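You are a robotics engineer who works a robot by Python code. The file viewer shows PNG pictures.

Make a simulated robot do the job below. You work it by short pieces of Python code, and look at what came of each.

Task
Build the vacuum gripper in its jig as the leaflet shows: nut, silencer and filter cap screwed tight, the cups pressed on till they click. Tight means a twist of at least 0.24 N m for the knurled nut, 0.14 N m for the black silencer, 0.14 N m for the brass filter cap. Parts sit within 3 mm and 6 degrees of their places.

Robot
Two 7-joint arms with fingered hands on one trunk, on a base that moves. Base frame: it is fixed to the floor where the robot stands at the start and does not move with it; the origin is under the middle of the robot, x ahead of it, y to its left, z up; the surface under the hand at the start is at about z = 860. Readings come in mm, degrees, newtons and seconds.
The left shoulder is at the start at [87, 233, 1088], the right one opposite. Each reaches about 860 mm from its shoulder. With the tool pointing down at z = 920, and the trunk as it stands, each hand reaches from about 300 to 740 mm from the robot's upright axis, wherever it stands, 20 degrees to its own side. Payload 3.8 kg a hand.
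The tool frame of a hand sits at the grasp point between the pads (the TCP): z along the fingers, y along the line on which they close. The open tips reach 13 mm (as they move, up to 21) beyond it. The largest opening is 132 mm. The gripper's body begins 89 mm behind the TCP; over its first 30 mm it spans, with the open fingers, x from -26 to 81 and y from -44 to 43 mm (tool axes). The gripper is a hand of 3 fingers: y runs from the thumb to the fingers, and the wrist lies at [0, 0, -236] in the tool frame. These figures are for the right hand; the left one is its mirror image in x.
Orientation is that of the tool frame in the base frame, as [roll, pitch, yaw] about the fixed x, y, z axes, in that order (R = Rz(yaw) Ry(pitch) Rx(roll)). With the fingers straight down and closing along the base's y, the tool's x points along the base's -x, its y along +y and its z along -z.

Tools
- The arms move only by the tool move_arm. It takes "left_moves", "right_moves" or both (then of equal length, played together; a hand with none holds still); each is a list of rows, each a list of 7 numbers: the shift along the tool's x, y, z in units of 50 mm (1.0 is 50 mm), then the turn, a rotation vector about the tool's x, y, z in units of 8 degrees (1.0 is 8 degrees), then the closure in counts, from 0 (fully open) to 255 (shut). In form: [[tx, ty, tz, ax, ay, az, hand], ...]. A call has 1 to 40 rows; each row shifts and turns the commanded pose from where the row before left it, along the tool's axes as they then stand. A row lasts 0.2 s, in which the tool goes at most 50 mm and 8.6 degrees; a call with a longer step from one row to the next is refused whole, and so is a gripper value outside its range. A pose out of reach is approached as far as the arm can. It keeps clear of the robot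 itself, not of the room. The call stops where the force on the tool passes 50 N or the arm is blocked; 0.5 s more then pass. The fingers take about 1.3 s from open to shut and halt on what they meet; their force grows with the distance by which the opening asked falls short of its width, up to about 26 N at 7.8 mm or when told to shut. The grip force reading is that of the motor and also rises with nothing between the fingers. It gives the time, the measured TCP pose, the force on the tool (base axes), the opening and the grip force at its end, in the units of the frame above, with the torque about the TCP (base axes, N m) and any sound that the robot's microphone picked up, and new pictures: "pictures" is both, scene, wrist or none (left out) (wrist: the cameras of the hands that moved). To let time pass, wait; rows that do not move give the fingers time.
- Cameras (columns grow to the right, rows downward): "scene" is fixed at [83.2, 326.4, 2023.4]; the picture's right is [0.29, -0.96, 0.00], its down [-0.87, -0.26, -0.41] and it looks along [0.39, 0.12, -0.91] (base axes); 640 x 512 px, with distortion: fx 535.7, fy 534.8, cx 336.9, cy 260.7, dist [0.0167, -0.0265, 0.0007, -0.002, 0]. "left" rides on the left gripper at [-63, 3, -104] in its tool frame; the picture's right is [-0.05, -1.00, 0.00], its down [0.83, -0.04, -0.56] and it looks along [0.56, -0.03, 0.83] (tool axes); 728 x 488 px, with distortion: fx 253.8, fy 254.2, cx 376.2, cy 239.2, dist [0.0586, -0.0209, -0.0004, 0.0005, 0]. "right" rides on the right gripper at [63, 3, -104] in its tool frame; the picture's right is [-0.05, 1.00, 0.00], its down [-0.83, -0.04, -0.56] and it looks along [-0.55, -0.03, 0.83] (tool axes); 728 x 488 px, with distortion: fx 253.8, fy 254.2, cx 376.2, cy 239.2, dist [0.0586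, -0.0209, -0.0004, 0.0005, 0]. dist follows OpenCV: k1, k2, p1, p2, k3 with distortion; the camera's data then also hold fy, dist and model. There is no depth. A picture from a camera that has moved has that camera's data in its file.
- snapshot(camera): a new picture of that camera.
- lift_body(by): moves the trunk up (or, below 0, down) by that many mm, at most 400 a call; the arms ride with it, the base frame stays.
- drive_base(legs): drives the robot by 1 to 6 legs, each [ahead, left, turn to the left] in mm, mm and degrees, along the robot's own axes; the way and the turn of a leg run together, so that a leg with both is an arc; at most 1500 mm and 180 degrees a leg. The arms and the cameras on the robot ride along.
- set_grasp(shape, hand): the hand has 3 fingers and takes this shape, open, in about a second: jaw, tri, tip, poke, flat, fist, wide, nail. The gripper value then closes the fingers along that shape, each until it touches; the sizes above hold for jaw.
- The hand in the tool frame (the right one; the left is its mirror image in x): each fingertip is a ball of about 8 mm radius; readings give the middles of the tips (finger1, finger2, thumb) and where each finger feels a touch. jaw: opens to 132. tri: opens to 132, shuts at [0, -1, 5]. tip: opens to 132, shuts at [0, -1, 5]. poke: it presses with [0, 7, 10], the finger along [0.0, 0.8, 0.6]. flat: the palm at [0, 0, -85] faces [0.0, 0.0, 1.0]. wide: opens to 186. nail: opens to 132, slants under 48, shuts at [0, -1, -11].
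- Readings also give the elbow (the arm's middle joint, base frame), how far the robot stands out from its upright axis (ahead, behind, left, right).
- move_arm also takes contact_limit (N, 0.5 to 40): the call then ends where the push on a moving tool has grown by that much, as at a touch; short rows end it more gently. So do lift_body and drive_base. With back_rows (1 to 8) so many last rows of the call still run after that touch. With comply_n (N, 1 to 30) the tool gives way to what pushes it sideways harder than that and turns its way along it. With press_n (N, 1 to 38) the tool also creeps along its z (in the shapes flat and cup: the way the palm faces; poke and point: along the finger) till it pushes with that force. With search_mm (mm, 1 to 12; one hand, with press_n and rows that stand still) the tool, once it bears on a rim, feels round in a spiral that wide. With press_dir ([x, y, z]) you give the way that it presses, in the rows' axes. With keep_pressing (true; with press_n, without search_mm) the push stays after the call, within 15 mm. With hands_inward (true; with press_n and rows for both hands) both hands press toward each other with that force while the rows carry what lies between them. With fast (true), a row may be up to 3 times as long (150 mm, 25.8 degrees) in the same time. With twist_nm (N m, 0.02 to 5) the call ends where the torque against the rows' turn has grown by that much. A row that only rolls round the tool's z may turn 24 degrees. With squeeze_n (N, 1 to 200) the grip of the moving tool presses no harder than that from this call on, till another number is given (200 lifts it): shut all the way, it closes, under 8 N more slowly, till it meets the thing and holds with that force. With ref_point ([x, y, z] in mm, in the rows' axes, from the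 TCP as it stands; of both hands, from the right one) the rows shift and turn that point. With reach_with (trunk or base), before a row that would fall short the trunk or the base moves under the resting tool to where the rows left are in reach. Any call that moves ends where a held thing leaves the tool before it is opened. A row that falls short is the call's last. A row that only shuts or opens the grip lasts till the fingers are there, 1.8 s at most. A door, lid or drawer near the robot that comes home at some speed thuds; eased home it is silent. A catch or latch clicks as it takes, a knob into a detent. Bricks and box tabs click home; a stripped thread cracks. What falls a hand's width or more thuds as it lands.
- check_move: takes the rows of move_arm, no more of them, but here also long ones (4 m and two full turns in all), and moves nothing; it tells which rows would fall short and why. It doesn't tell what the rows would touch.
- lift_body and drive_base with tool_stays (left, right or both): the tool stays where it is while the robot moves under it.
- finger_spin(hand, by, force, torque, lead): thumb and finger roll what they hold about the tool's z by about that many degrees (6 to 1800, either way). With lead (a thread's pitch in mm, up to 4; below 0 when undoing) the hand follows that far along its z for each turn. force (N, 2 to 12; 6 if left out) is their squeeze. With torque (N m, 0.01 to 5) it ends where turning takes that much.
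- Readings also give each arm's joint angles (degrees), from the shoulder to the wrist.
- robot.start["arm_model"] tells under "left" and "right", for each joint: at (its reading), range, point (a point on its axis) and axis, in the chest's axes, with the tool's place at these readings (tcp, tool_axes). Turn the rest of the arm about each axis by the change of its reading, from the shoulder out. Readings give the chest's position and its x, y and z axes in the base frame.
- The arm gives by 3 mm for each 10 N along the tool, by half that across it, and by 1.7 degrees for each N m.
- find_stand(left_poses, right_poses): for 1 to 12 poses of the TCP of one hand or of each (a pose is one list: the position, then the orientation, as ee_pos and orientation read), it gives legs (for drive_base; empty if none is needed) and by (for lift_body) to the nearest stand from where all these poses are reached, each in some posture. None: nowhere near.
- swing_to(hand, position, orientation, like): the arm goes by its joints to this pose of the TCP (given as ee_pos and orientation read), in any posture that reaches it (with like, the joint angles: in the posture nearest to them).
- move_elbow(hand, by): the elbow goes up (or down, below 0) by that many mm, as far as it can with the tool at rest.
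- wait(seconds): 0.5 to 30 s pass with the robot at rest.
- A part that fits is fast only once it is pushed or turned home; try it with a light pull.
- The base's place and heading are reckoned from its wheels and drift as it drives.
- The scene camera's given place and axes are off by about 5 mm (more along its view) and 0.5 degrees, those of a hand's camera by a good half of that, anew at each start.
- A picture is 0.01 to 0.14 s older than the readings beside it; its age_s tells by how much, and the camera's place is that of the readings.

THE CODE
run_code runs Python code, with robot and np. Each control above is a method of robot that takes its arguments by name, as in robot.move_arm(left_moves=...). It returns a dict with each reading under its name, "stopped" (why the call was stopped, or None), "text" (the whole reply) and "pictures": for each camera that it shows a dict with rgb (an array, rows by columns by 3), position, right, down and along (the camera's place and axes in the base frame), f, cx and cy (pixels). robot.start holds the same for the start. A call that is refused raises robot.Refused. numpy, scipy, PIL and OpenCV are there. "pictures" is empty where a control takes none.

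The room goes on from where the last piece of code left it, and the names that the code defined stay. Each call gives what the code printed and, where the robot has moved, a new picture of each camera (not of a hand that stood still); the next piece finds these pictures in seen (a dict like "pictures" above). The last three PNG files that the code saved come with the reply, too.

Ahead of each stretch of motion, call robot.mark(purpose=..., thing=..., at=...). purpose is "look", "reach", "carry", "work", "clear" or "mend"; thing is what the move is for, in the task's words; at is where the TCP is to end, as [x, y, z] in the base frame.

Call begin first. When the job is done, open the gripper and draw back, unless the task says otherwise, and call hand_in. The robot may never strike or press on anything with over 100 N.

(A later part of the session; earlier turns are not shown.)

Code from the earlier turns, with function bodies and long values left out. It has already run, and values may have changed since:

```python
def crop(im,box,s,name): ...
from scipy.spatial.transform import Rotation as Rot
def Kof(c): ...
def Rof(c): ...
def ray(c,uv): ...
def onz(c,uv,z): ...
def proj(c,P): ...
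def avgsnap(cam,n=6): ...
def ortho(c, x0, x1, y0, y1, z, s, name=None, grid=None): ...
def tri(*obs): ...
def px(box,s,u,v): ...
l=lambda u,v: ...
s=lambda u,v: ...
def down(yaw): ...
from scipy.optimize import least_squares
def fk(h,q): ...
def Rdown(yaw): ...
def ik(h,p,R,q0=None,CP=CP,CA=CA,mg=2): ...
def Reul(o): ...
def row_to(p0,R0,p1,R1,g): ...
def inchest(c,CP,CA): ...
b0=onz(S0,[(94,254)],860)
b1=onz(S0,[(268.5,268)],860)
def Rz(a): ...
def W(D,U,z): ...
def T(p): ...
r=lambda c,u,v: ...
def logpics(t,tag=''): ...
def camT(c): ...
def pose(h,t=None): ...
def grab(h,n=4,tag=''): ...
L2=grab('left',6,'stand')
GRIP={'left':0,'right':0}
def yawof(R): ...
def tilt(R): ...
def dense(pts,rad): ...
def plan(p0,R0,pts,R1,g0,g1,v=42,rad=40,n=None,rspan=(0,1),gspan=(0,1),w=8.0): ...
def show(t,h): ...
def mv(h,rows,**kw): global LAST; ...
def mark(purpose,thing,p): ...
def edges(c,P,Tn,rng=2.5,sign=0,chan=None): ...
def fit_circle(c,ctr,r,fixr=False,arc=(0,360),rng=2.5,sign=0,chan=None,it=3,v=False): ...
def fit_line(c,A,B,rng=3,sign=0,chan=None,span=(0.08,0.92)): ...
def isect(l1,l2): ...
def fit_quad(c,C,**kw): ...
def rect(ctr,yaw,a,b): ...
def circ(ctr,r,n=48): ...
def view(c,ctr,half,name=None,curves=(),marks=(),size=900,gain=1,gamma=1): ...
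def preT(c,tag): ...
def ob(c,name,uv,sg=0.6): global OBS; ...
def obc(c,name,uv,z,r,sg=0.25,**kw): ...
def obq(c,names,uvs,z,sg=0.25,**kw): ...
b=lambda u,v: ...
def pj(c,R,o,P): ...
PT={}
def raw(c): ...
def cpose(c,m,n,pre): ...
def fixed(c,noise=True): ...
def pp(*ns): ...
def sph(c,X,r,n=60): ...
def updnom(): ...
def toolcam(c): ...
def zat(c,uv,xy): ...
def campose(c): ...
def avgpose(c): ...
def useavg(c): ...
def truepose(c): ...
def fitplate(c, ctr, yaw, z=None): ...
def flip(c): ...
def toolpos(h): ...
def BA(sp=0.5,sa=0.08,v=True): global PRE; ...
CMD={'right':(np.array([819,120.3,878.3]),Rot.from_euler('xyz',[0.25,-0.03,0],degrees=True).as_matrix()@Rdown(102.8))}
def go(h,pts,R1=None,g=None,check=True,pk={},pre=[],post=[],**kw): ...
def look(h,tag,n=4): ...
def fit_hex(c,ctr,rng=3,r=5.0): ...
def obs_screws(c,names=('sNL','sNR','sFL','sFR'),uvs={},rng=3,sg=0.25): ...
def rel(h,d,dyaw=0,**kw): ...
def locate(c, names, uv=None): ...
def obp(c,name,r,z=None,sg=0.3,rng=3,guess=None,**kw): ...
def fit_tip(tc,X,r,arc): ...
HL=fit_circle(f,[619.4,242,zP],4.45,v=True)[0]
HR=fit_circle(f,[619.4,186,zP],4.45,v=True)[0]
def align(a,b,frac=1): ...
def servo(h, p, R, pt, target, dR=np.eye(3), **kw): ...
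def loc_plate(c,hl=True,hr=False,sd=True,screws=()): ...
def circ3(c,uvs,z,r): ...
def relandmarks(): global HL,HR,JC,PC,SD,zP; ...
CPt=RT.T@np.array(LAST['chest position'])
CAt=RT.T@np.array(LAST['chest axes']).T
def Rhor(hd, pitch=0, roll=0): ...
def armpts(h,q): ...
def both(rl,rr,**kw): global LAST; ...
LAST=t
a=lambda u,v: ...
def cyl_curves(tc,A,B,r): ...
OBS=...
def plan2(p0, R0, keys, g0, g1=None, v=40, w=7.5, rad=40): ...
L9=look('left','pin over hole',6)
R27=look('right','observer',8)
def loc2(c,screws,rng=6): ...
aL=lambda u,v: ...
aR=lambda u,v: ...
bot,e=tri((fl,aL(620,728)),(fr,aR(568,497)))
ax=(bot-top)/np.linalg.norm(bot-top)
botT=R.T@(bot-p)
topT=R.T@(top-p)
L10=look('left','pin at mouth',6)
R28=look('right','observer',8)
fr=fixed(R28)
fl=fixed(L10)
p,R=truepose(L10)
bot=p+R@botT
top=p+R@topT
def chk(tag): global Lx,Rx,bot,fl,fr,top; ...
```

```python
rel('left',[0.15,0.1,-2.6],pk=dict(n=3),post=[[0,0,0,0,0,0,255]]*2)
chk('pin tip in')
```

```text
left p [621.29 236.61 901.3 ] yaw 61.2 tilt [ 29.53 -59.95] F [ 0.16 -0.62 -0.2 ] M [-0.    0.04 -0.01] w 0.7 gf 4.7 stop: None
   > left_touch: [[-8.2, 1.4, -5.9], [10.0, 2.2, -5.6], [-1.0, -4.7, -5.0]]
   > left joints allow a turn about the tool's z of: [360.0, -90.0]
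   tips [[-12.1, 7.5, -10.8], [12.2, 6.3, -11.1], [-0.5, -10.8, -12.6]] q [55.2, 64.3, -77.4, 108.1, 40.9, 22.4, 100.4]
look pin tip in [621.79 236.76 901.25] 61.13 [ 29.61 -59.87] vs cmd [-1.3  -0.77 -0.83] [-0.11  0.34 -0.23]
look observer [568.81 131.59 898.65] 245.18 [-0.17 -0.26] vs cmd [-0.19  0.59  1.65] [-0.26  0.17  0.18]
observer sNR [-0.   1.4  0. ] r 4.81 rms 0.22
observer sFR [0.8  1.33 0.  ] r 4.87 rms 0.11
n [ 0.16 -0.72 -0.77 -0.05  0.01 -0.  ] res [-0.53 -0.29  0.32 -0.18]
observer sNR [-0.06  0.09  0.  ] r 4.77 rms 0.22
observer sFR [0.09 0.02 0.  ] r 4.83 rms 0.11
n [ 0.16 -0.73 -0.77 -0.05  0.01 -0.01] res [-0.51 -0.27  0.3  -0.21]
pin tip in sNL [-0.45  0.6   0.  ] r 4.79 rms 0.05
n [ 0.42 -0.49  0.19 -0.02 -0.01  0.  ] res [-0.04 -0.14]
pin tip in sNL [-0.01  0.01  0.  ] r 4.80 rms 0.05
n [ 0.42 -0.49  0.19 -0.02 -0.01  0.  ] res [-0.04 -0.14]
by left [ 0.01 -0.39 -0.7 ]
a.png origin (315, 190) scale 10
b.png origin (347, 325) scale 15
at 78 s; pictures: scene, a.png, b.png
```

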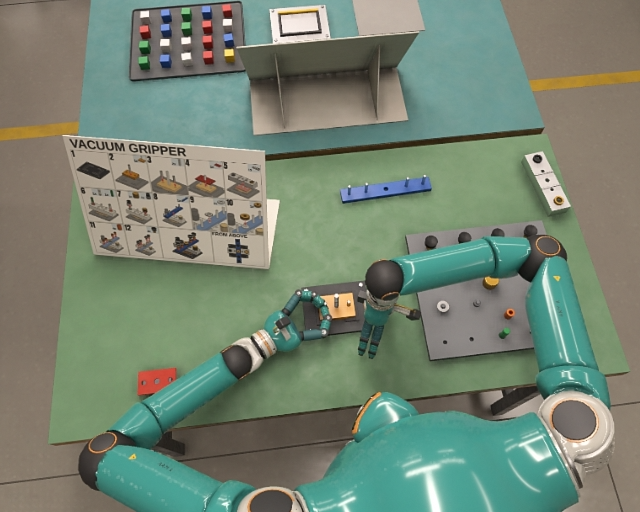

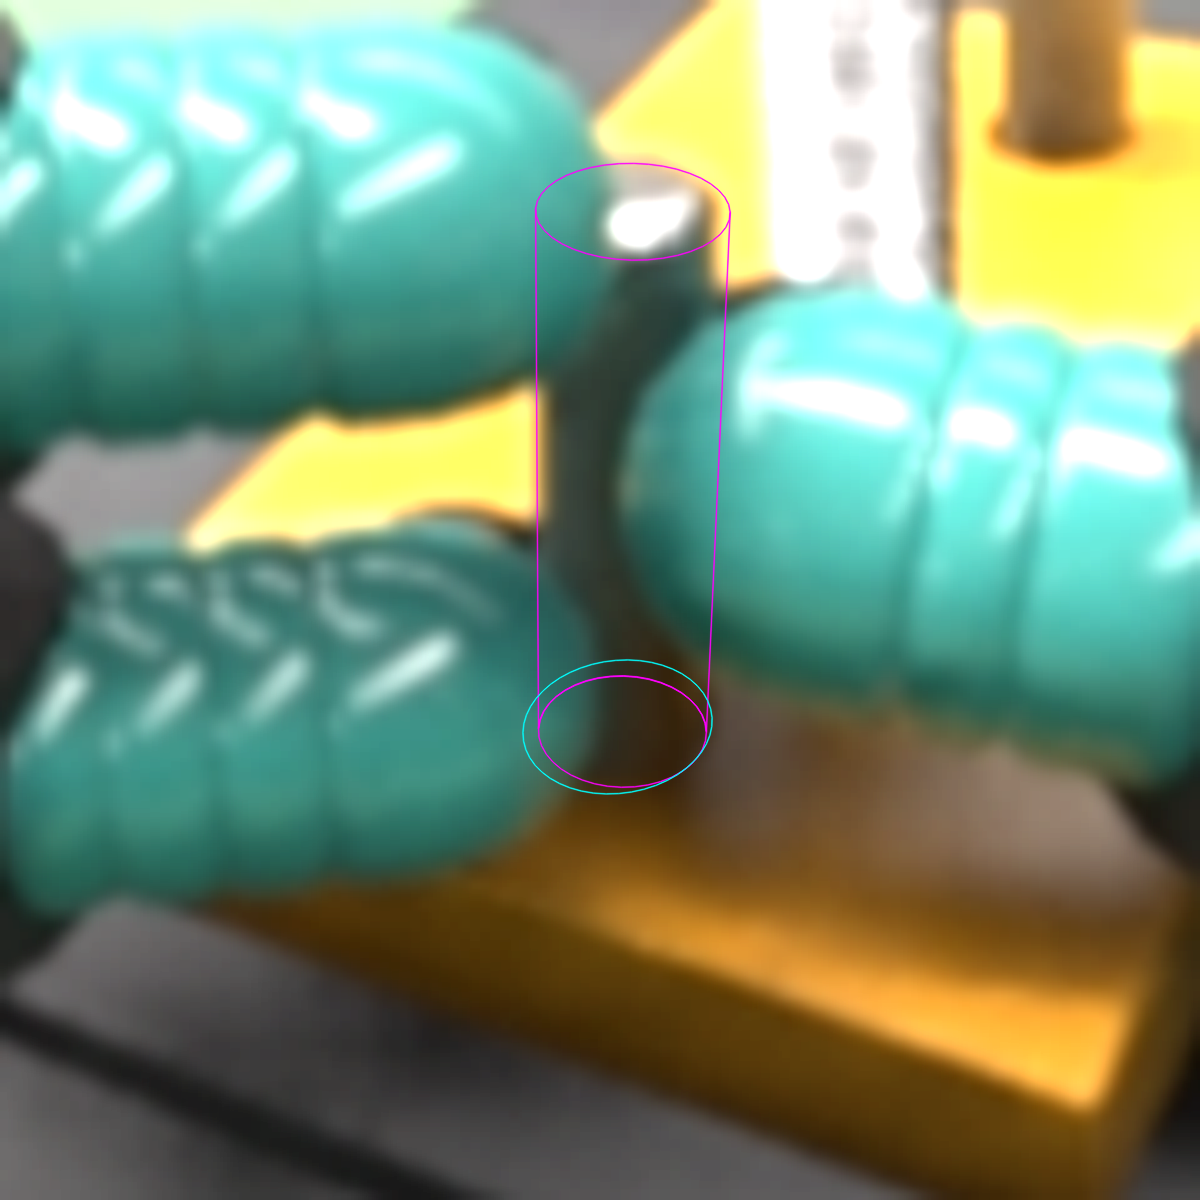

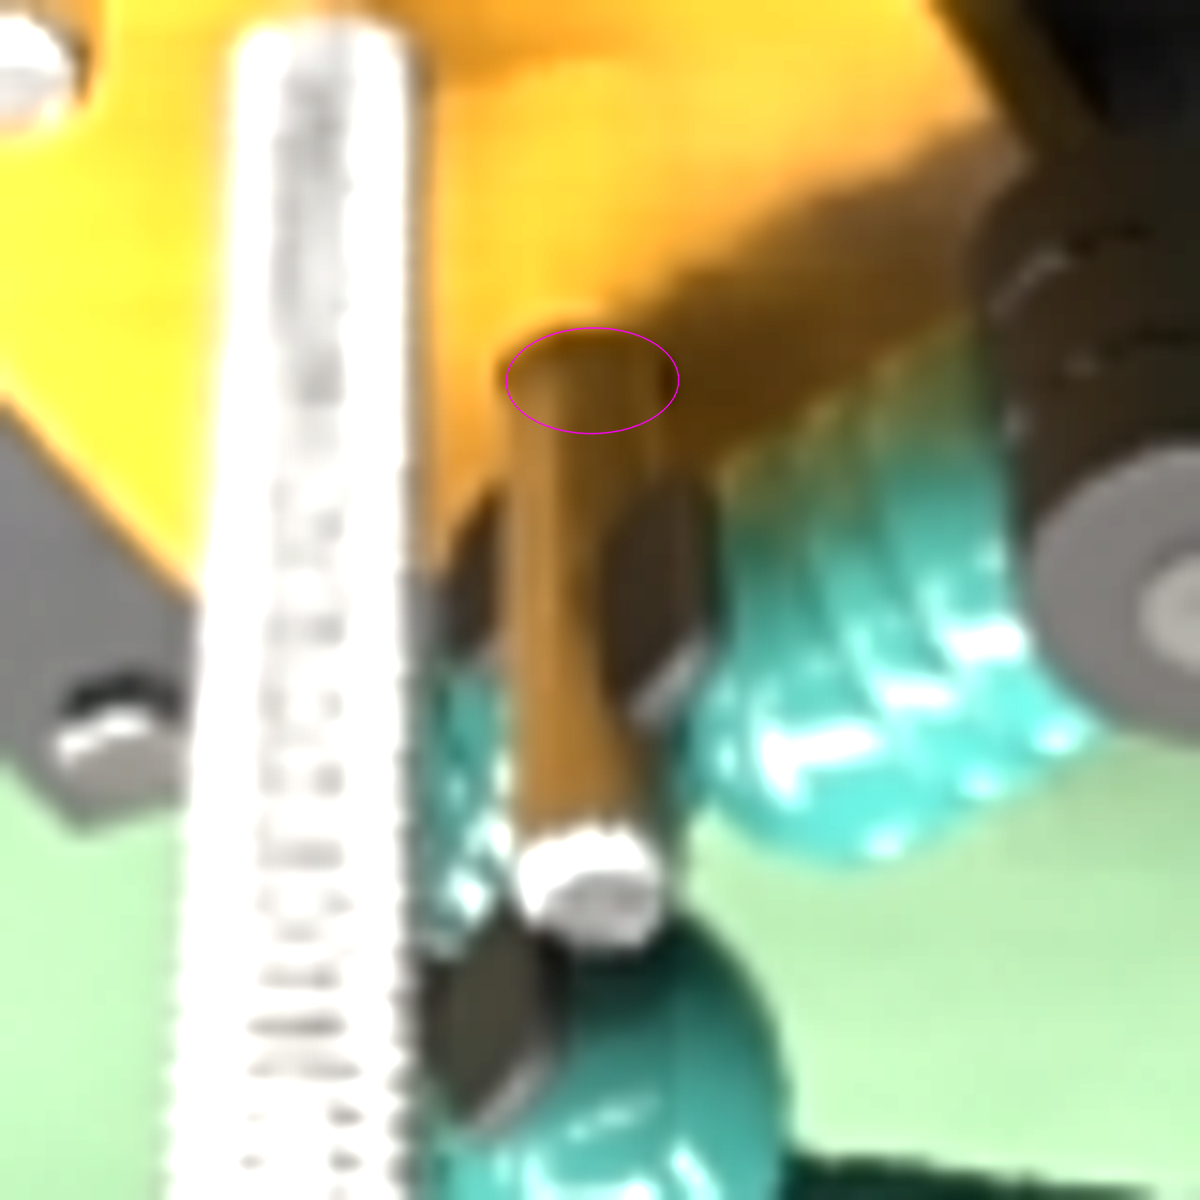

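```python
rel('left',[0.05,0.2,-1.2],pk=dict(n=1),post=[[0,0,0,0,0,0,255]]*2)
mv('left',[[0,0,0,0,0,0,234],[0,0,0,0,0,0,234],[0,0,0,0,0,0,234]])
chk('pin released')
```

```text
left p [622.16 236.11 900.  ] yaw 61.2 tilt [ 29.53 -59.95] F [0.26 0.1  0.5 ] M [ 0.01 -0.    0.  ] w 0.5 gf 3.1 stop: None
   > left_touch: [[-8.4, 2.2, -4.7], [14.7, 3.9, -8.5], [-1.4, -4.7, -4.6]]
   > left joints allow a turn about the tool's z of: [360.0, -90.0]
   tips [[-12.1, 7.5, -10.8], [12.2, 6.3, -11.1], [-0.5, -10.8, -12.6]] q [55.1, 64.2, -77.5, 107.9, 40.8, 22.5, 100.4]
left p [622.34 236.25 899.9 ] yaw 61.4 tilt [ 29.64 -59.83] F [-0.24 -0.77 -0.4 ] M [ 0.   -0.02  0.01] w 9.0 gf 0.0 stop: None
   > left joints allow a turn about the tool's z of: [360.0, -90.0]
   tips [[-12.0, 12.1, -11.6], [12.4, 11.9, -11.6], [-0.6, -15.5, -12.7]] q [55.1, 64.2, -77.5, 107.9, 40.8, 22.5, 100.4]
look pin released [622.34 236.18 899.78] 61.25 [ 29.66 -59.82] vs cmd [-0.79 -1.55 -1.09] [-0.05  0.32 -0.18]
look observer [568.78 131.61 898.65] 245.18 [-0.16 -0.26] vs cmd [-0.22  0.61  1.65] [-0.26  0.16  0.18]
observer sNR [-0.05  1.37  0.  ] r 4.80 rms 0.22
observer sFR [0.75 1.35 0.  ] r 4.89 rms 0.13
n [ 0.19 -0.72 -0.76 -0.05  0.01 -0.01] res [-0.5  -0.21  0.27 -0.27]
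observer sNR [-0.05  0.07  0.  ] r 4.77 rms 0.21
observer sFR [0.1  0.03 0.  ] r 4.85 rms 0.13
n [ 0.18 -0.72 -0.75 -0.05  0.01 -0.01] res [-0.48 -0.19  0.26 -0.28]
pin released sNL [0.11 0.04 0.  ] r 4.79 rms 0.05
n [-0.11 -0.03  0.01 -0.    0.   -0.  ] res [ 0.03 -0.  ]
pin released sNL [ 0.   -0.01  0.  ] r 4.79 rms 0.05
n [-0.1  -0.03  0.01 -0.    0.   -0.  ] res [ 0.03 -0.  ]
by left [ 0.02 -0.47 -2.37]
a.png origin (315, 190) scale 10
b.png origin (347, 325) scale 15
at 81 s; pictures: scene, left, a.png, b.png
```

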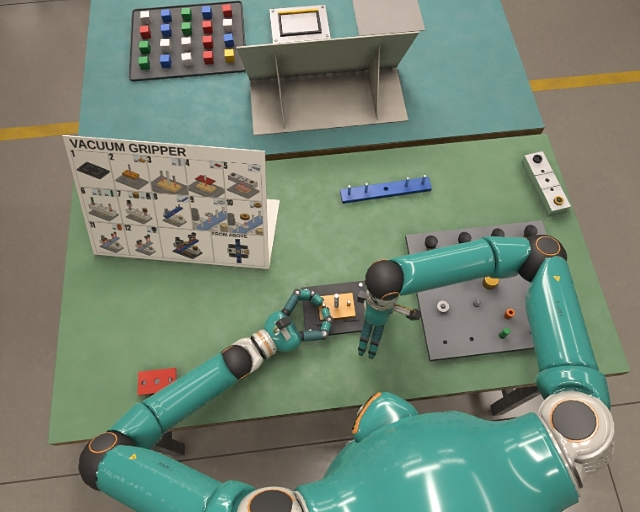

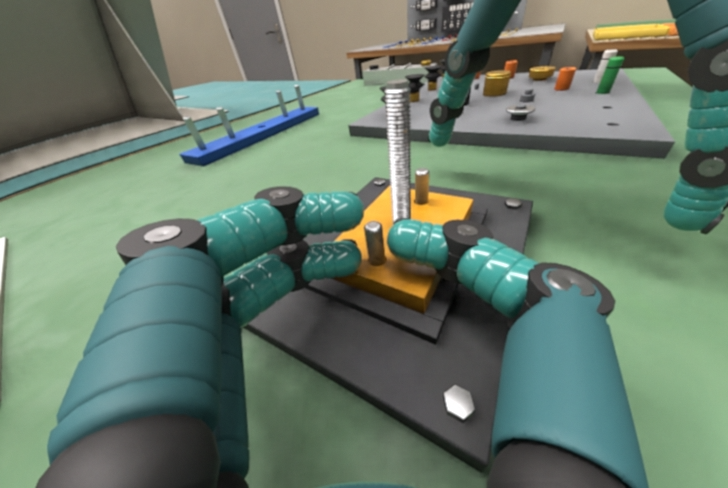

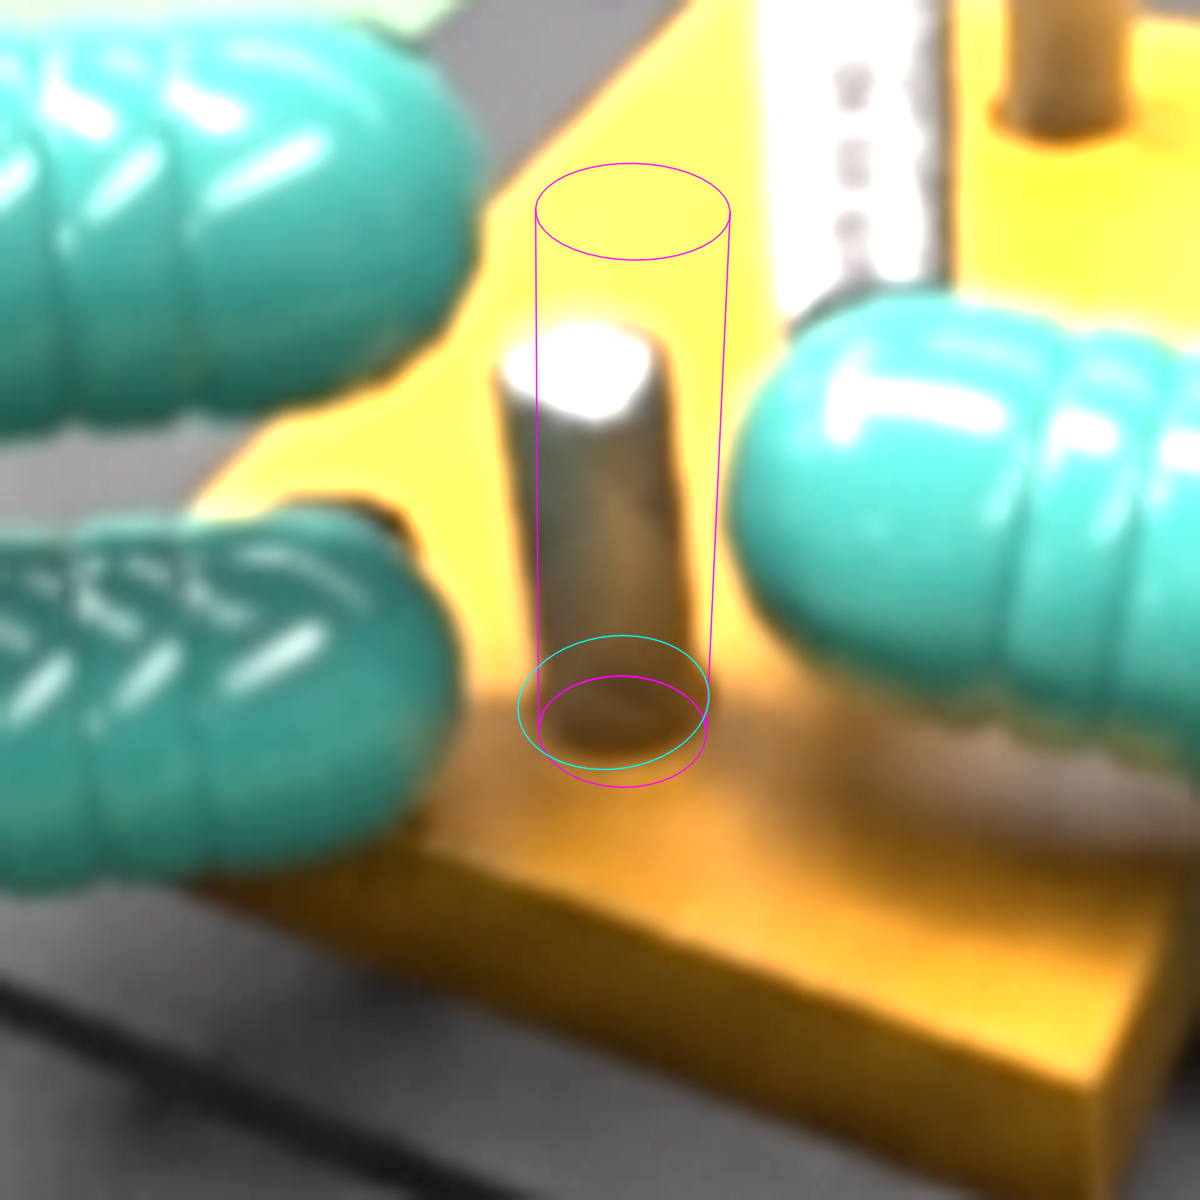

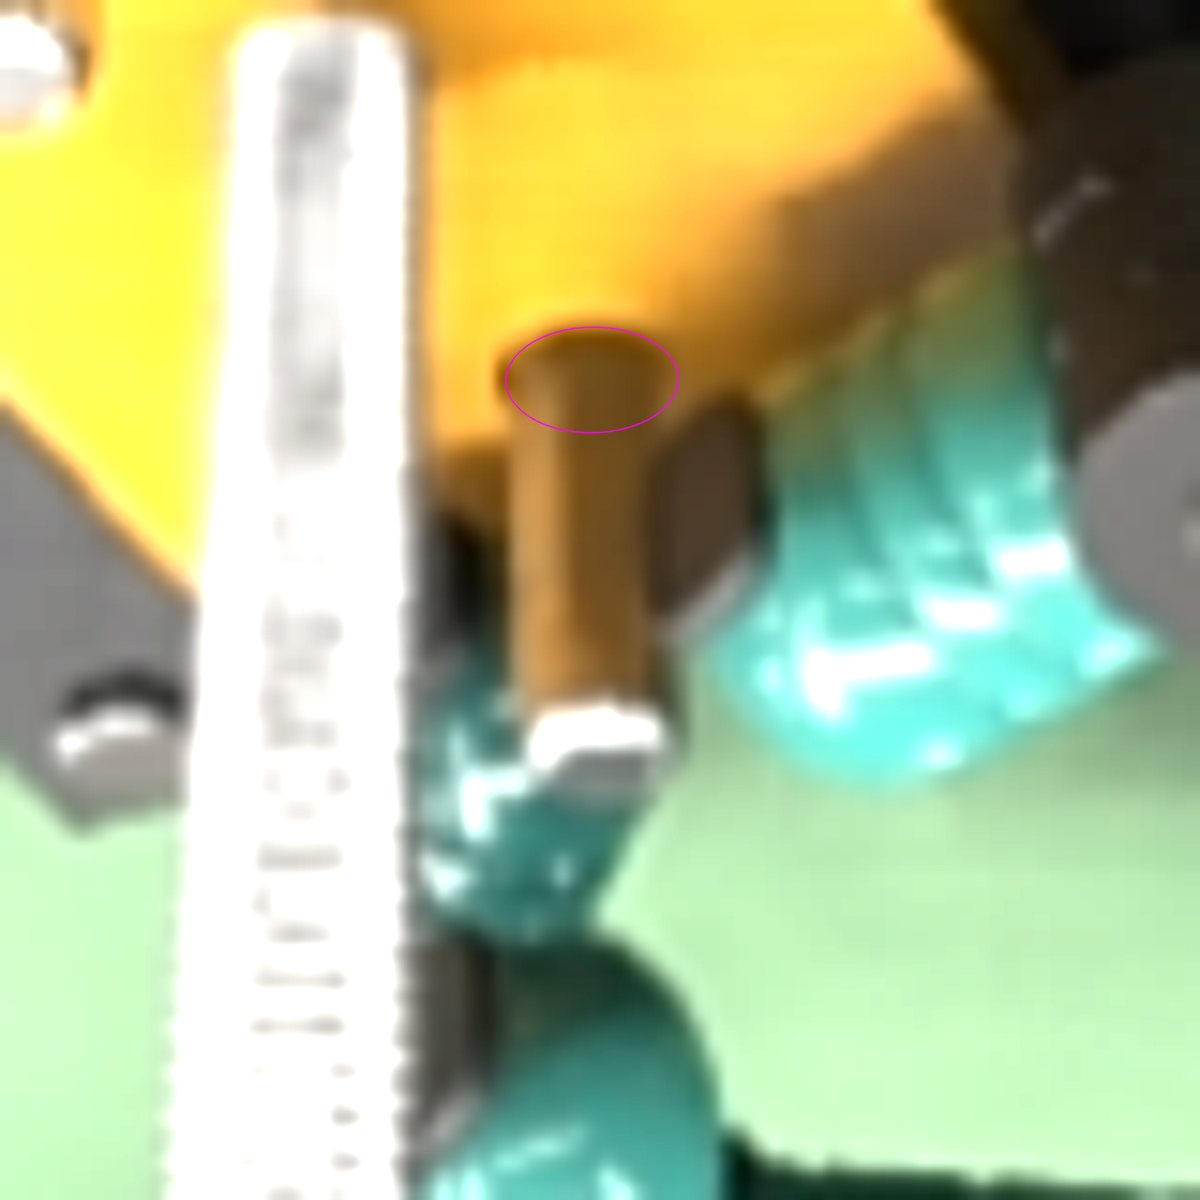

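```python
aL=lambda u,v:px((315,190),10,u,v); aR=lambda u,v:px((347,325),15,u,v)
print(tri((fl,aL(578,352)),(fr,aR(607,778)))[0]-HL)
print(tri((fl,(421.7,172.5)),(fr,(346.3,331)))[0]-HR)
pp('gC','gL','gR')
f=fixed(L2); a=lambda u,v:px((274,126),12,u,v)
for z in (870,874):
    C=fit_quad(f,onz(f,[a(135,183),a(742,318),a(706,680),a(137,555)],z),chan=(1,-1,0)); print(C.mean(0),np.linalg.norm(C-np.roll(C,1,0),axis=1),np.degrees(np.arctan2(*(C[1]+C[2]-C[0]-C[3])[1::-1])), np.linalg.norm(np.subtract(*onz(f,[a(226,396),a(633,487)],z))))
```

```text
[-0.29 -0.14 20.35]
[-0.25  0.57 19.27]
gC       [498.83 614.23 873.03] +- [1.19 1.15 3.38]
gL       [498.89 642.09 873.91] +- [1.2  1.24 3.43]
gR       [498.76 586.05 873.65] +- [1.17 1.07 3.31]
[497.55 614.77 870.  ] [51.53 81.52 51.41 80.43] -89.90199316701596 56.37931898048335
[499.   614.03 874.  ] [51.05 80.76 50.93 79.68] -89.90167466761578 55.85632363316929
at 81 s; pictures: none, as the robot has not moved
```

```python
pl,Rl=CMD['left']; gL_=np.array([499.5,614,922.])
r0=[[0,0,0,0,0,0,212]]
rl,posl=plan2(pl,Rl,[(pl-Rl[:,2]*38+[0,0,14],Rl),([560,430,965],Rhor(-72,48,0)),(gL_+[0,-15,28],Rdown(92)),(gL_,Rdown(90))],212,100,v=42,w=7.8,rad=30)
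def Rlean(yaw,lean): return Rz(yaw-180)@Rot.from_euler('y',-lean,degrees=True).as_matrix()@Rdown(180)
BC=(PT['portB']+PT['portK'])/2; ba=np.degrees(np.arctan2(*(PT['portK']-PT['portB'])[1::-1])); print(BC,ba)
pr,Rr=CMD['right']; RB=Rlean(180+ba,20); gR_=np.array([BC[0],BC[1],880.])-RB[:,2]*55
rr,posr=plan2(pr,Rr,[(pr+[0,-15,75],Rdown(240)),([790,-300,985],Rlean(195,16)),(gR_,RB)],0,70,v=44,w=7.8,rad=45)
print(len(rl),len(rr))
print(robot.check_move(right_moves=rr+[row_to(gR_,RB,[BC[0]-1.5,BC[1],884],RB,70)])['text'])
mark('reach','red gasket',[499,614,876])
Z=lambda g,n=2:[[0,0,0,0,0,0,g]]*n
t=both(r0+rl+Z(100),Z(0,1)+rr)
if t:
    CMD['left']=posl[-1]; CMD['right']=posr[-1]
    L11=look('left','over gasket',6); R29=look('right','over body',6)
```

```text
[ 888.4  -352.02  897.35] 8.467426445033395
15 16
every row is in reach
right fingertips at the last pose, as now bent (base frame): [[906.0, 100.0, 875.0], [925.0, 112.0, 883.0], [996.0, -19.0, 880.0]]
CHECK left hand would fall short: row 9, 10, 11, 12, 13, 14 (row 9: joint 3, 7 at its end (1 is at the shoulder); short by 15.0 mm and 4.0 degrees; another posture of the arm reaches the last pose; with reach_with the robot looks for a place from which the rows are in reach)
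left fingertips at the last pose, as now bent (base frame): [[221.0, 758.0, 932.0], [211.0, 780.0, 932.0], [191.0, 758.0, 933.0]]
right fingertips at the last pose, as now bent (base frame): [[891.0, 90.0, 922.0], [910.0, 103.0, 930.0], [981.0, -29.0, 928.0]]
at 81 s; pictures: scene
```

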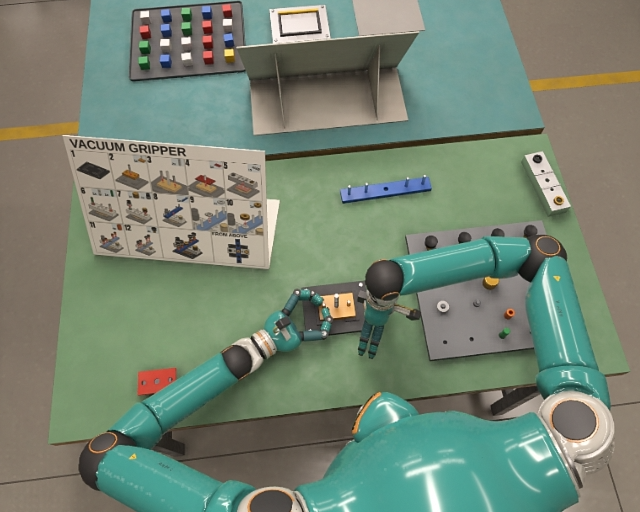

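```python
cands={
'a':[(pl-Rl[:,2]*36+[0,0,16],Rl),([585,300,965],Rhor(-62,55,0)),([550,420,965],Rdown(108)),(gL_+[0,-15,28],Rdown(92)),(gL_,Rdown(90))],
'b':[(pl-Rl[:,2]*36+[0,0,16],Rl),([585,290,965],Rhor(-62,80,0)),([550,420,965],Rdown(100)),(gL_+[0,-15,28],Rdown(90)),(gL_,Rdown(90))],
'c':[(pl-Rl[:,2]*36+[0,0,16],Rl),([570,290,965],Rhor(-75,60,0)),([550,400,965],Rdown(90)),(gL_+[0,-15,28],Rdown(90)),(gL_,Rdown(90))]}
for k,ks in cands.items():
    rl,posl=plan2(pl,Rl,ks,212,100,v=42,w=7.8,rad=30)
    print(k,len(rl),robot.check_move(left_moves=r0+rl+[[0,0,.9,0,0,0,100]])['text'].split('\n')[0])
```

```text
a 19 left hand would fall short: row 9, 10, 11, 12, 13, 14 (row 9: joint 3, 7 at its end (1 is at the shoulder); short by 4.0 mm and 3.0 degrees; another posture of the arm reaches the last pose; with reach_with the robot looks for a place from which the rows are in reach)
b 21 left hand would fall short: row 10, 11, 12, 13, 14, 15, 16 (row 10: joint 3 at its end (1 is at the shoulder); short by 5.0 mm and 7.0 degrees; another posture of the arm reaches the last pose; with reach_with the robot looks for a place from which the rows are in reach)
c 20 left hand would fall short: row 10, 11, 12, 13, 14, 15 (row 10: joint 3, 7 at its end (1 is at the shoulder); short by 10.0 mm and 8.0 degrees; another posture of the arm reaches the last pose; with reach_with the robot looks for a place from which the rows are in reach)
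at 81 s; pictures: scene
```

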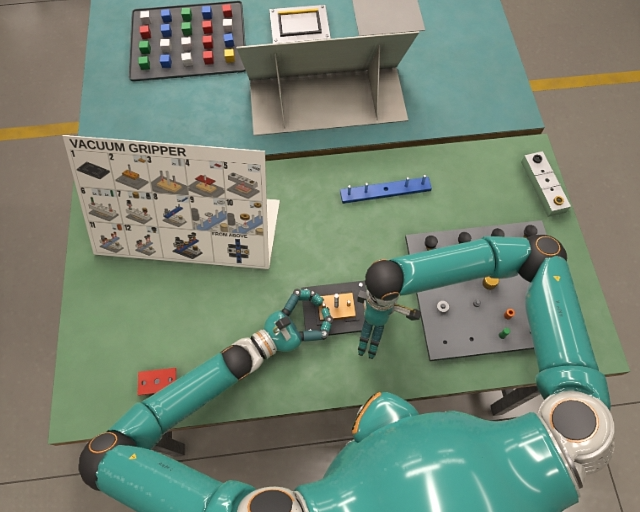

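```python
def fkT(h,q): p_,R_,_=fk(h,q); u,s_,vt=np.linalg.svd(CAt@R_); return CPt+CAt@p_,u@vt
k1=(pl-Rl[:,2]*36+[0,0,22],Rl)
q0,e0=ik('left',*k1,np.array(LAST['left_joint angles']),CPt,CAt)
for like in ([45,102,-52,116,94,-67,19],[55,98,-65,116,90,-60,25],[35,95,-45,116,80,-70,19]):
    q1,e1=ik('left',gL_+[0,0,25],Rdown(90),np.array(like,float),CPt,CAt)
    ks=[k1]+[fkT('left',q0+(q1-q0)*u) for u in np.linspace(0,1,11)[1:-1]]+[(gL_+[0,0,25],Rdown(90)),(gL_,Rdown(90))]
    rl,posl=plan2(pl,Rl,ks,212,100,v=42,w=7.8,rad=20)
    print(q0.round(),q1.round(),len(rl),robot.check_move(left_moves=r0+rl+[[0,0,.9,0,0,0,100]])['text'].split('\n')[0])
    print([k[0].round().tolist() for k in ks])
```

```text
[ 56.  72. -78. 113.  40.  25. 103.] [ 55. 100. -47. 110.  99. -81.  18.] 17 every row is in reach
[[605.0, 269.0, 926.0], [639.0, 311.0, 910.0], [661.0, 358.0, 897.0], [672.0, 407.0, 887.0], [671.0, 454.0, 881.0], [659.0, 497.0, 879.0], [639.0, 534.0, 882.0], [611.0, 565.0, 890.0], [577.0, 588.0, 903.0], [540.0, 604.0, 922.0], [500.0, 614.0, 947.0], [500.0, 614.0, 922.0]]
[ 56.  72. -78. 113.  40.  25. 103.] [ 65. 101. -59. 110. 100. -78.  17.] 17 every row is in reach
[[605.0, 269.0, 926.0], [638.0, 310.0, 910.0], [660.0, 356.0, 896.0], [670.0, 404.0, 886.0], [670.0, 451.0, 881.0], [659.0, 494.0, 879.0], [639.0, 532.0, 883.0], [611.0, 563.0, 891.0], [578.0, 587.0, 904.0], [540.0, 604.0, 923.0], [500.0, 614.0, 947.0], [500.0, 614.0, 922.0]]
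[ 56.  72. -78. 113.  40.  25. 103.] [ 47.  98. -37. 109.  97. -83.  18.] 17 every row is in reach
[[605.0, 269.0, 926.0], [640.0, 312.0, 910.0], [663.0, 359.0, 897.0], [673.0, 408.0, 887.0], [672.0, 455.0, 881.0], [661.0, 498.0, 879.0], [640.0, 535.0, 881.0], [611.0, 565.0, 889.0], [577.0, 588.0, 903.0], [540.0, 604.0, 922.0], [500.0, 614.0, 947.0], [500.0, 614.0, 922.0]]
at 81 s; pictures: scene
```

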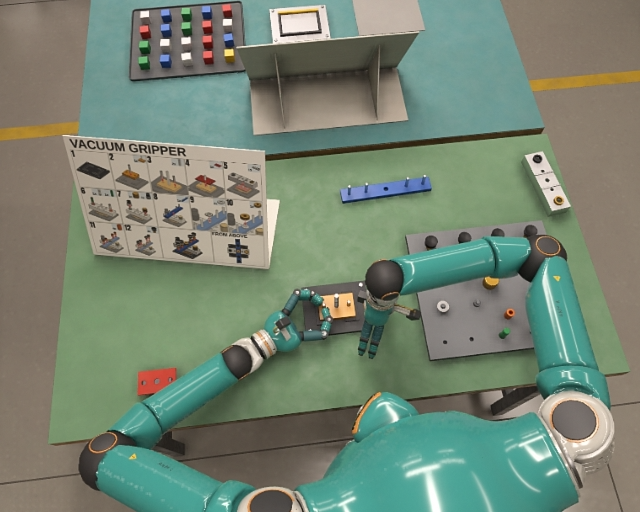

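```python
q1,e1=ik('left',gL_+[0,0,25],Rdown(90),np.array([45,102,-52,116,94,-67,19.]),CPt,CAt)
mid=[fkT('left',q0+(q1-q0)*u) for u in np.linspace(0,1,11)[1:-1]]
for sD in (0.7,0.85,1):
    ks=[k1]+[(np.array([ (605+(500-605)*u)+(m[0][0]-(605+(500-605)*u))*sD,m[0][1],max(m[0][2],932+15*u)]),m[1]) for m,u in zip(mid,np.linspace(0,1,11)[1:-1])]+[(gL_+[0,0,25],Rdown(90)),(gL_,Rdown(90))]
    rl,posl=plan2(pl,Rl,ks,212,100,v=42,w=7.8,rad=20)
    c=robot.check_move(left_moves=r0+rl+[[0,0,.9,0,0,0,100]])['text'].split('\n')[0]; print(sD,len(rl),c)
    if c.startswith('every'): break
print([k[0].round().tolist() for k in ks]); print([k[1][:,2].round(2).tolist() for k in ks])
print(T(b0),T(b1))
```

```text
0.7 17 every row is in reach
[[605.0, 269.0, 926.0], [626.0, 311.0, 934.0], [638.0, 358.0, 935.0], [642.0, 407.0, 936.0], [639.0, 454.0, 938.0], [627.0, 497.0, 940.0], [610.0, 534.0, 941.0], [587.0, 565.0, 942.0], [560.0, 588.0, 944.0], [531.0, 604.0, 946.0], [500.0, 614.0, 947.0], [500.0, 614.0, 922.0]]
[[0.5, -0.86, -0.09], [0.61, -0.76, -0.23], [0.68, -0.63, -0.38], [0.7, -0.5, -0.51], [0.68, -0.37, -0.63], [0.63, -0.25, -0.74], [0.54, -0.16, -0.83], [0.42, -0.08, -0.9], [0.29, -0.03, -0.96], [0.15, -0.01, -0.99], [0.0, -0.0, -1.0], [0.0, -0.0, -1.0]]
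[821.58 767.3  860.  ] [731.03 358.45 860.  ]
at 81 s; pictures: scene
```

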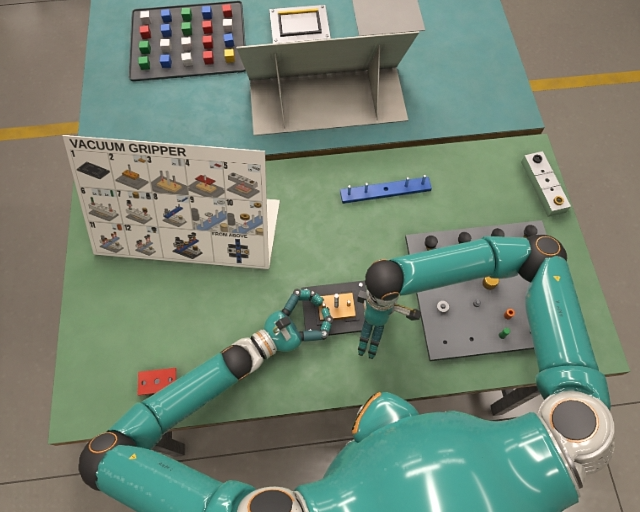

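```python
mark('reach','red gasket',[499,614,876])
t=both(r0+rl+Z(100),Z(0,1)+rr)
if t:
    CMD['left']=posl[-1]; CMD['right']=posr[-1]
    L11=look('left','over gasket',6); R29=look('right','over body',6)
```

```text
left p [500.72 613.56 924.6 ] yaw 90.1 tilt [-0.2  0.1] F [ 0.36  0.06 -0.1 ] M [-0.01 -0.02 -0.02] w 78.6 gf 0.2 stop: None
   > left joints allow a turn about the tool's z of: [190.0, -150.0]
   > right joints allow a turn about the tool's z of: [270.0, -70.0]
   tips [[-11.0, 47.1, 4.9], [10.9, 47.9, 4.8], [0.3, -49.2, 3.7]] q [93.6, 99.7, -97.1, 109.9, 99.6, -69.1, 17.3]
right p [ 870.11 -354.1   931.7 ] yaw 188.6 tilt [19.65  3.02] F [-0.57  0.92 -0.6 ] M [-0.    0.02  0.01] w 95.0 gf 0.1 stop: None
   > left joints allow a turn about the tool's z of: [190.0, -150.0]
   > right joints allow a turn about the tool's z of: [270.0, -70.0]
   tips [[12.6, 56.1, 4.8], [-12.4, 56.2, 5.6], [0.2, -57.4, 4.3]] q [66.1, 74.5, -49.8, 52.5, 89.1, -69.5, -97.4]
look over gasket [500.58 613.7  923.94] 90.07 [-0.18  0.11] vs cmd [ 1.08 -0.3   1.94] [0.11 0.18 0.07]
look over body [ 870.98 -354.06  931.55] 188.55 [19.69  2.94] vs cmd [ 1.19  0.73 -0.14] [0.02 0.08 0.09]
at 85 s; pictures: scene, right, left
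```

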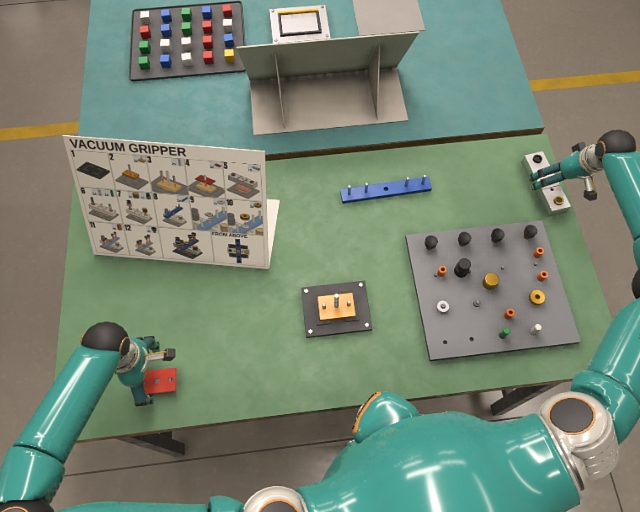

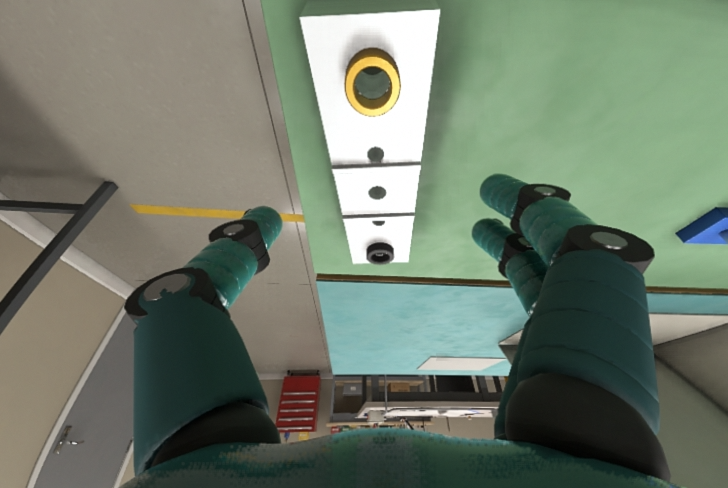

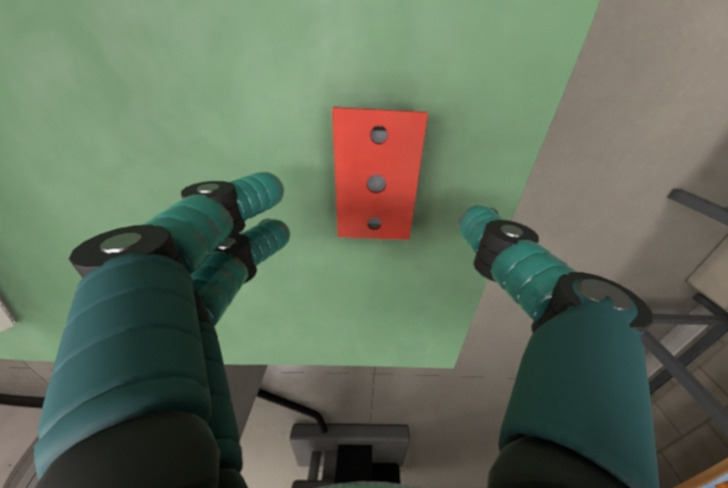

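```python
f=fixed(L11); view(f,(380,172),(75,75),'a.png',size=1200)
obp(L11,'gC',5.8,rng=6,chan=(1,-1,0)); 
for z in (871,874):
    C=fit_quad(f,onz(f,[(333,107.5),(428,112.5),(409.5,239),(338,236.5)],z),chan=(1,-1,0)); print(C.mean(0),np.linalg.norm(C-np.roll(C,1,0),axis=1),np.degrees(np.arctan2(*(C[2]+C[3]-C[0]-C[1])[1::-1])))
    hs=[fit_circle(f,onz(f,[q],z),r_,chan=(1,-1,0),v=True)[0] for q,r_ in (((379,134.5),4.8),((376.5,183.5),5.8),((374,223.5),4.8))]; print(np.linalg.norm(hs[0]-hs[2]))
for n,P in zip(('gFR','gNR','gNL','gFL'),C): ob(L11,n,proj(f,P),.3)
f2=fixed(L2); a=lambda u,v:px((274,126),12,u,v)
C2=fit_quad(f2,onz(f2,[a(135,183),a(742,318),a(706,680),a(137,555)],874),chan=(1,-1,0))
for n,P in zip(('gFL','gFR','gNR','gNL'),C2): ob(L2,n,proj(f2,P),.4)
for n in ('gFR','gNR','gNL','gFL'): print(n,tri(*[(fixed(o[0]),o[2]) for o in OBS if o[1]==n]))
```

```text
a.png origin (305, 97) scale 8
over gasket gC [499.12 614.83 873.03] d [0.3 0.6 0. ] r 5.66 rms 0.06
[499.04 615.77 871.  ] [82.1  51.27 82.05 51.24] 90.14974837302371
circle [499.18 587.11 871.  ] r 4.62 rms 0.07 48
circle [499.07 615.64 871.  ] r 5.73 rms 0.06 48
circle [499.05 644.21 871.  ] r 4.43 rms 0.11 48
57.10376711089965
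[499.12 614.57 874.  ] [80.48 50.25 80.43 50.22] 90.14967589984259
circle [499.26 586.48 874.  ] r 4.53 rms 0.07 48
circle [499.15 614.44 874.  ] r 5.62 rms 0.07 48
circle [499.13 642.45 874.  ] r 4.34 rms 0.11 48
55.96953895294841
gFR (array([524.41, 574.27, 873.7 ]), array([0.27, 0.27]))
gNR (array([474.59, 573.76, 876.41]), array([0.12, 0.12]))
gNL (array([474.45, 652.86, 876.57]), array([0.05, 0.05]))
gFL (array([524.25, 654.94, 873.8 ]), array([0.18, 0.18]))
at 85 s; pictures: a.png
```

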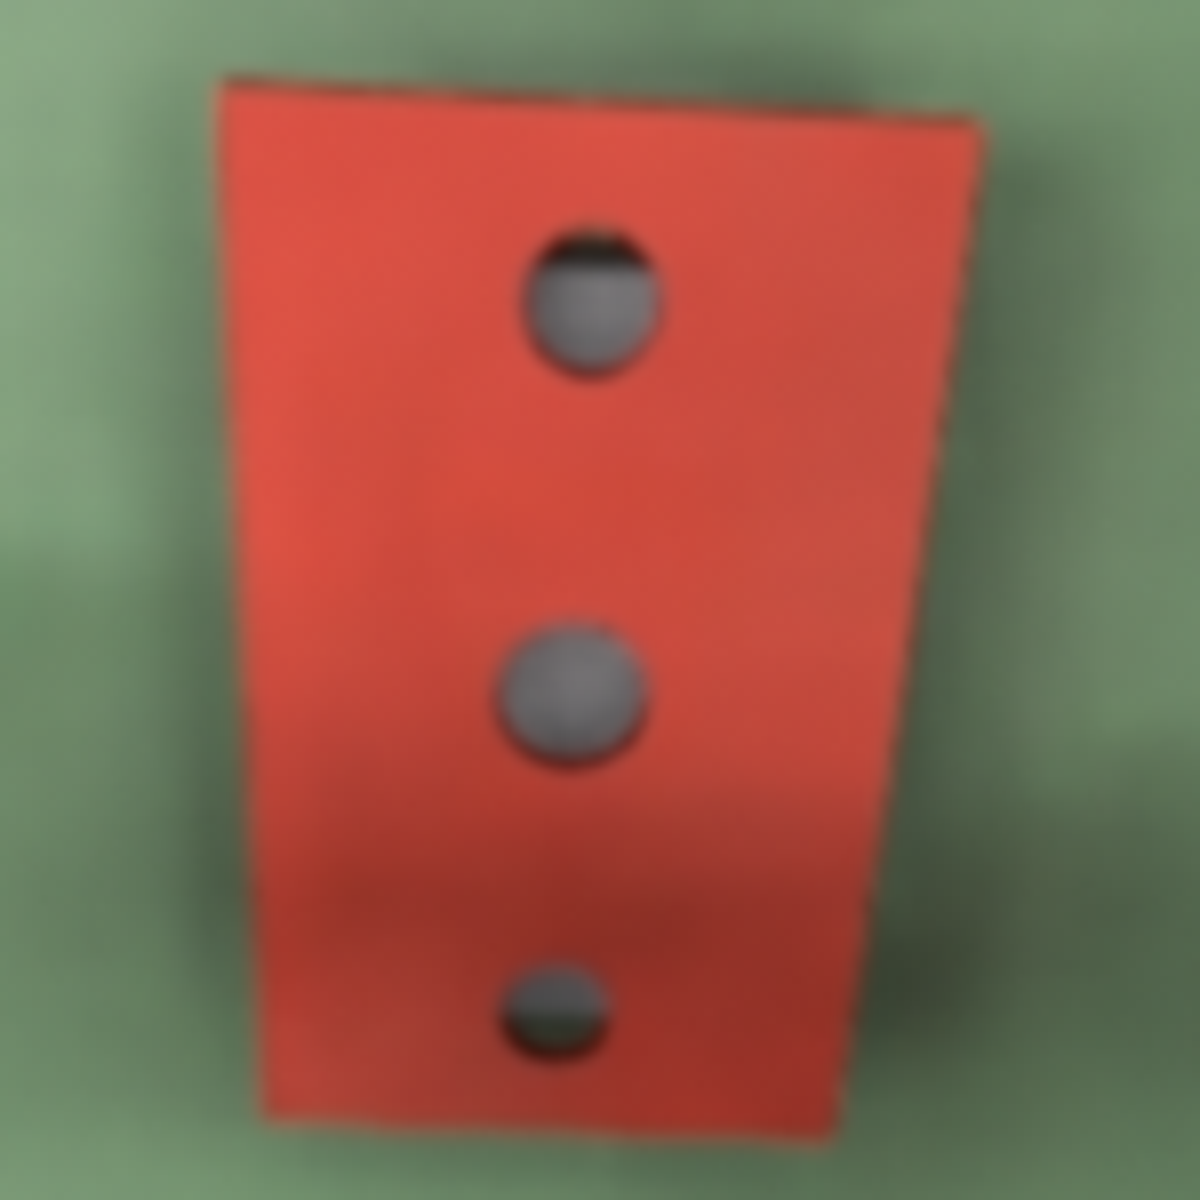

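```python
t=robot.set_grasp(shape='jaw',hand='left'); LAST=t; GRIP['left']=0
pl,Rl=CMD['left']
go('left',[[500.6,614.6,877.6]],Rz(0.1)@Rl,g=128,pk=dict(v=12,gspan=(0,.7)),post=Z(128,2))
L12=look('left','at gasket',6)
def fitgasket(c,x0,rng=5):
    x=np.array(x0,float)
    C=rect([0,0,0],0,80,50); Ps=[];Ts=[]
    for i in range(4):
        for u in np.linspace(.04,.96,24):
            P=C[i]+u*(C[(i+1)%4]-C[i])
            if i in(0,2) and -20<P[0]<22: continue
            Ps.append(P);Ts.append((C[(i+1)%4]-C[i])/np.linalg.norm(C[(i+1)%4]-C[i]))
    for cc,r_ in (((28,0,0),4.5),((0,0,0),5.65),((-28,0,0),4.6)):
        for a in np.linspace(0,2*np.pi,20,endpoint=False): Ps.append(np.array(cc)+r_*np.array([np.cos(a),np.sin(a),0])); Ts.append([-np.sin(a),np.cos(a),0])
    Ps=np.array(Ps);Ts=np.array(Ts)
    for it in range(4):
        R=Rot.from_euler('xyz',x[3:],degrees=True).as_matrix()
        e,s_,n=edges(c,Ps@R.T+x[:3],Ts@R.T,rng if it==0 else 2,chan=(1,-.5,-.2)); ok=s_>6
        f=lambda x:((proj(c,Ps[ok]@Rot.from_euler('xyz',x[3:],degrees=True).as_matrix().T+x[:3])-e[ok])*n[ok]).sum(1)
        s=least_squares(f,x,loss='cauchy',f_scale=0.4); x=s.x
    return x,np.median(np.abs(s.fun)),ok.sum()
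print(fitgasket(fixed(L11),[499.1,614.5,874,0,0,90.1]))
print(fitgasket(flip(toolcam(L12)),[0,1.5,-3.5,0,0,0]))
```

```text
left p [502.61 612.17 877.1 ] yaw 90.1 tilt [-0.1  0.1] F [0.36 0.06 0.  ] M [ 0.01  0.02 -0.02] w 65.8 gf 0.0 stop: None
   > left joints allow a turn about the tool's z of: [190.0, -150.0]
   tips [[-11.6, 39.7, 4.9], [11.7, 39.3, 5.0], [0.0, -44.2, 3.7]] q [88.2, 96.2, -98.8, 108.4, 96.5, -62.4, 18.5]
look at gasket [502.35 612.32 876.35] 90.08 [-0.09  0.08] vs cmd [ 1.75 -2.28 -1.25] [ 0.08  0.09 -0.02]
(array([499.17, 614.38, 874.68,  -0.25,  -0.04,  90.16]), np.float64(0.10385836922228373), np.int64(130))
(array([ 0.48,  2.92, -1.83, -0.09, -0.27,  0.09]), np.float64(0.10444260514415739), np.int64(130))
at 88 s; pictures: scene, left
```

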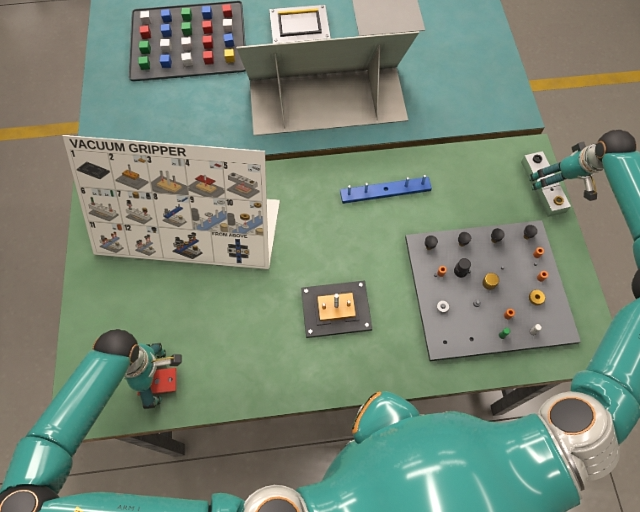

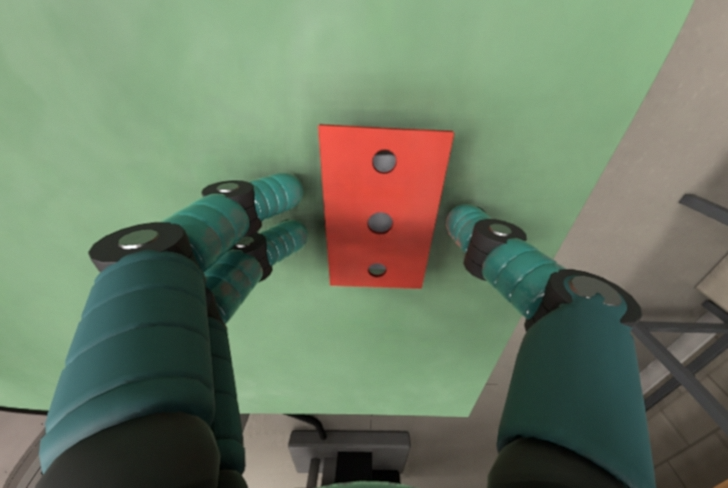

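```python
rel('left',[0,0,0.8],g=140,pk=dict(n=1),post=Z(140,1)+Z(255,2),squeeze_n=10)
L13=look('left','gasket gripped',6)
print(fitgasket(flip(toolcam(L13)),[0,2,-3,0,0,0]))
```

```text
left p [502.7  612.12 877.  ] yaw 90.1 tilt [-0.1  0.1] F [-0.38 -0.6  -0.7 ] M [ 0.01 -0.03  0.02] w 37.7 gf 10.2 stop: None
   > left_touch: [[-11.9, 32.8, -14.4], -, [0.7, -14.7, 0.8]]
   > left joints allow a turn about the tool's z of: [190.0, -150.0]
   tips [[-11.6, 25.9, 4.5], [10.5, 24.9, 3.8], [0.7, -22.3, 1.2]] q [88.2, 96.2, -98.8, 108.4, 96.5, -62.4, 18.5]
look gasket gripped [502.44 612.28 876.3 ] 90.08 [-0.09  0.08] vs cmd [ 1.84 -2.32 -2.1 ] [ 0.08  0.09 -0.02]
(array([  4.79,   5.1 , -13.08,  15.04, -10.02,   5.23]), np.float64(0.06073851460246526), np.int64(40))
at 90 s; pictures: scene, left
```

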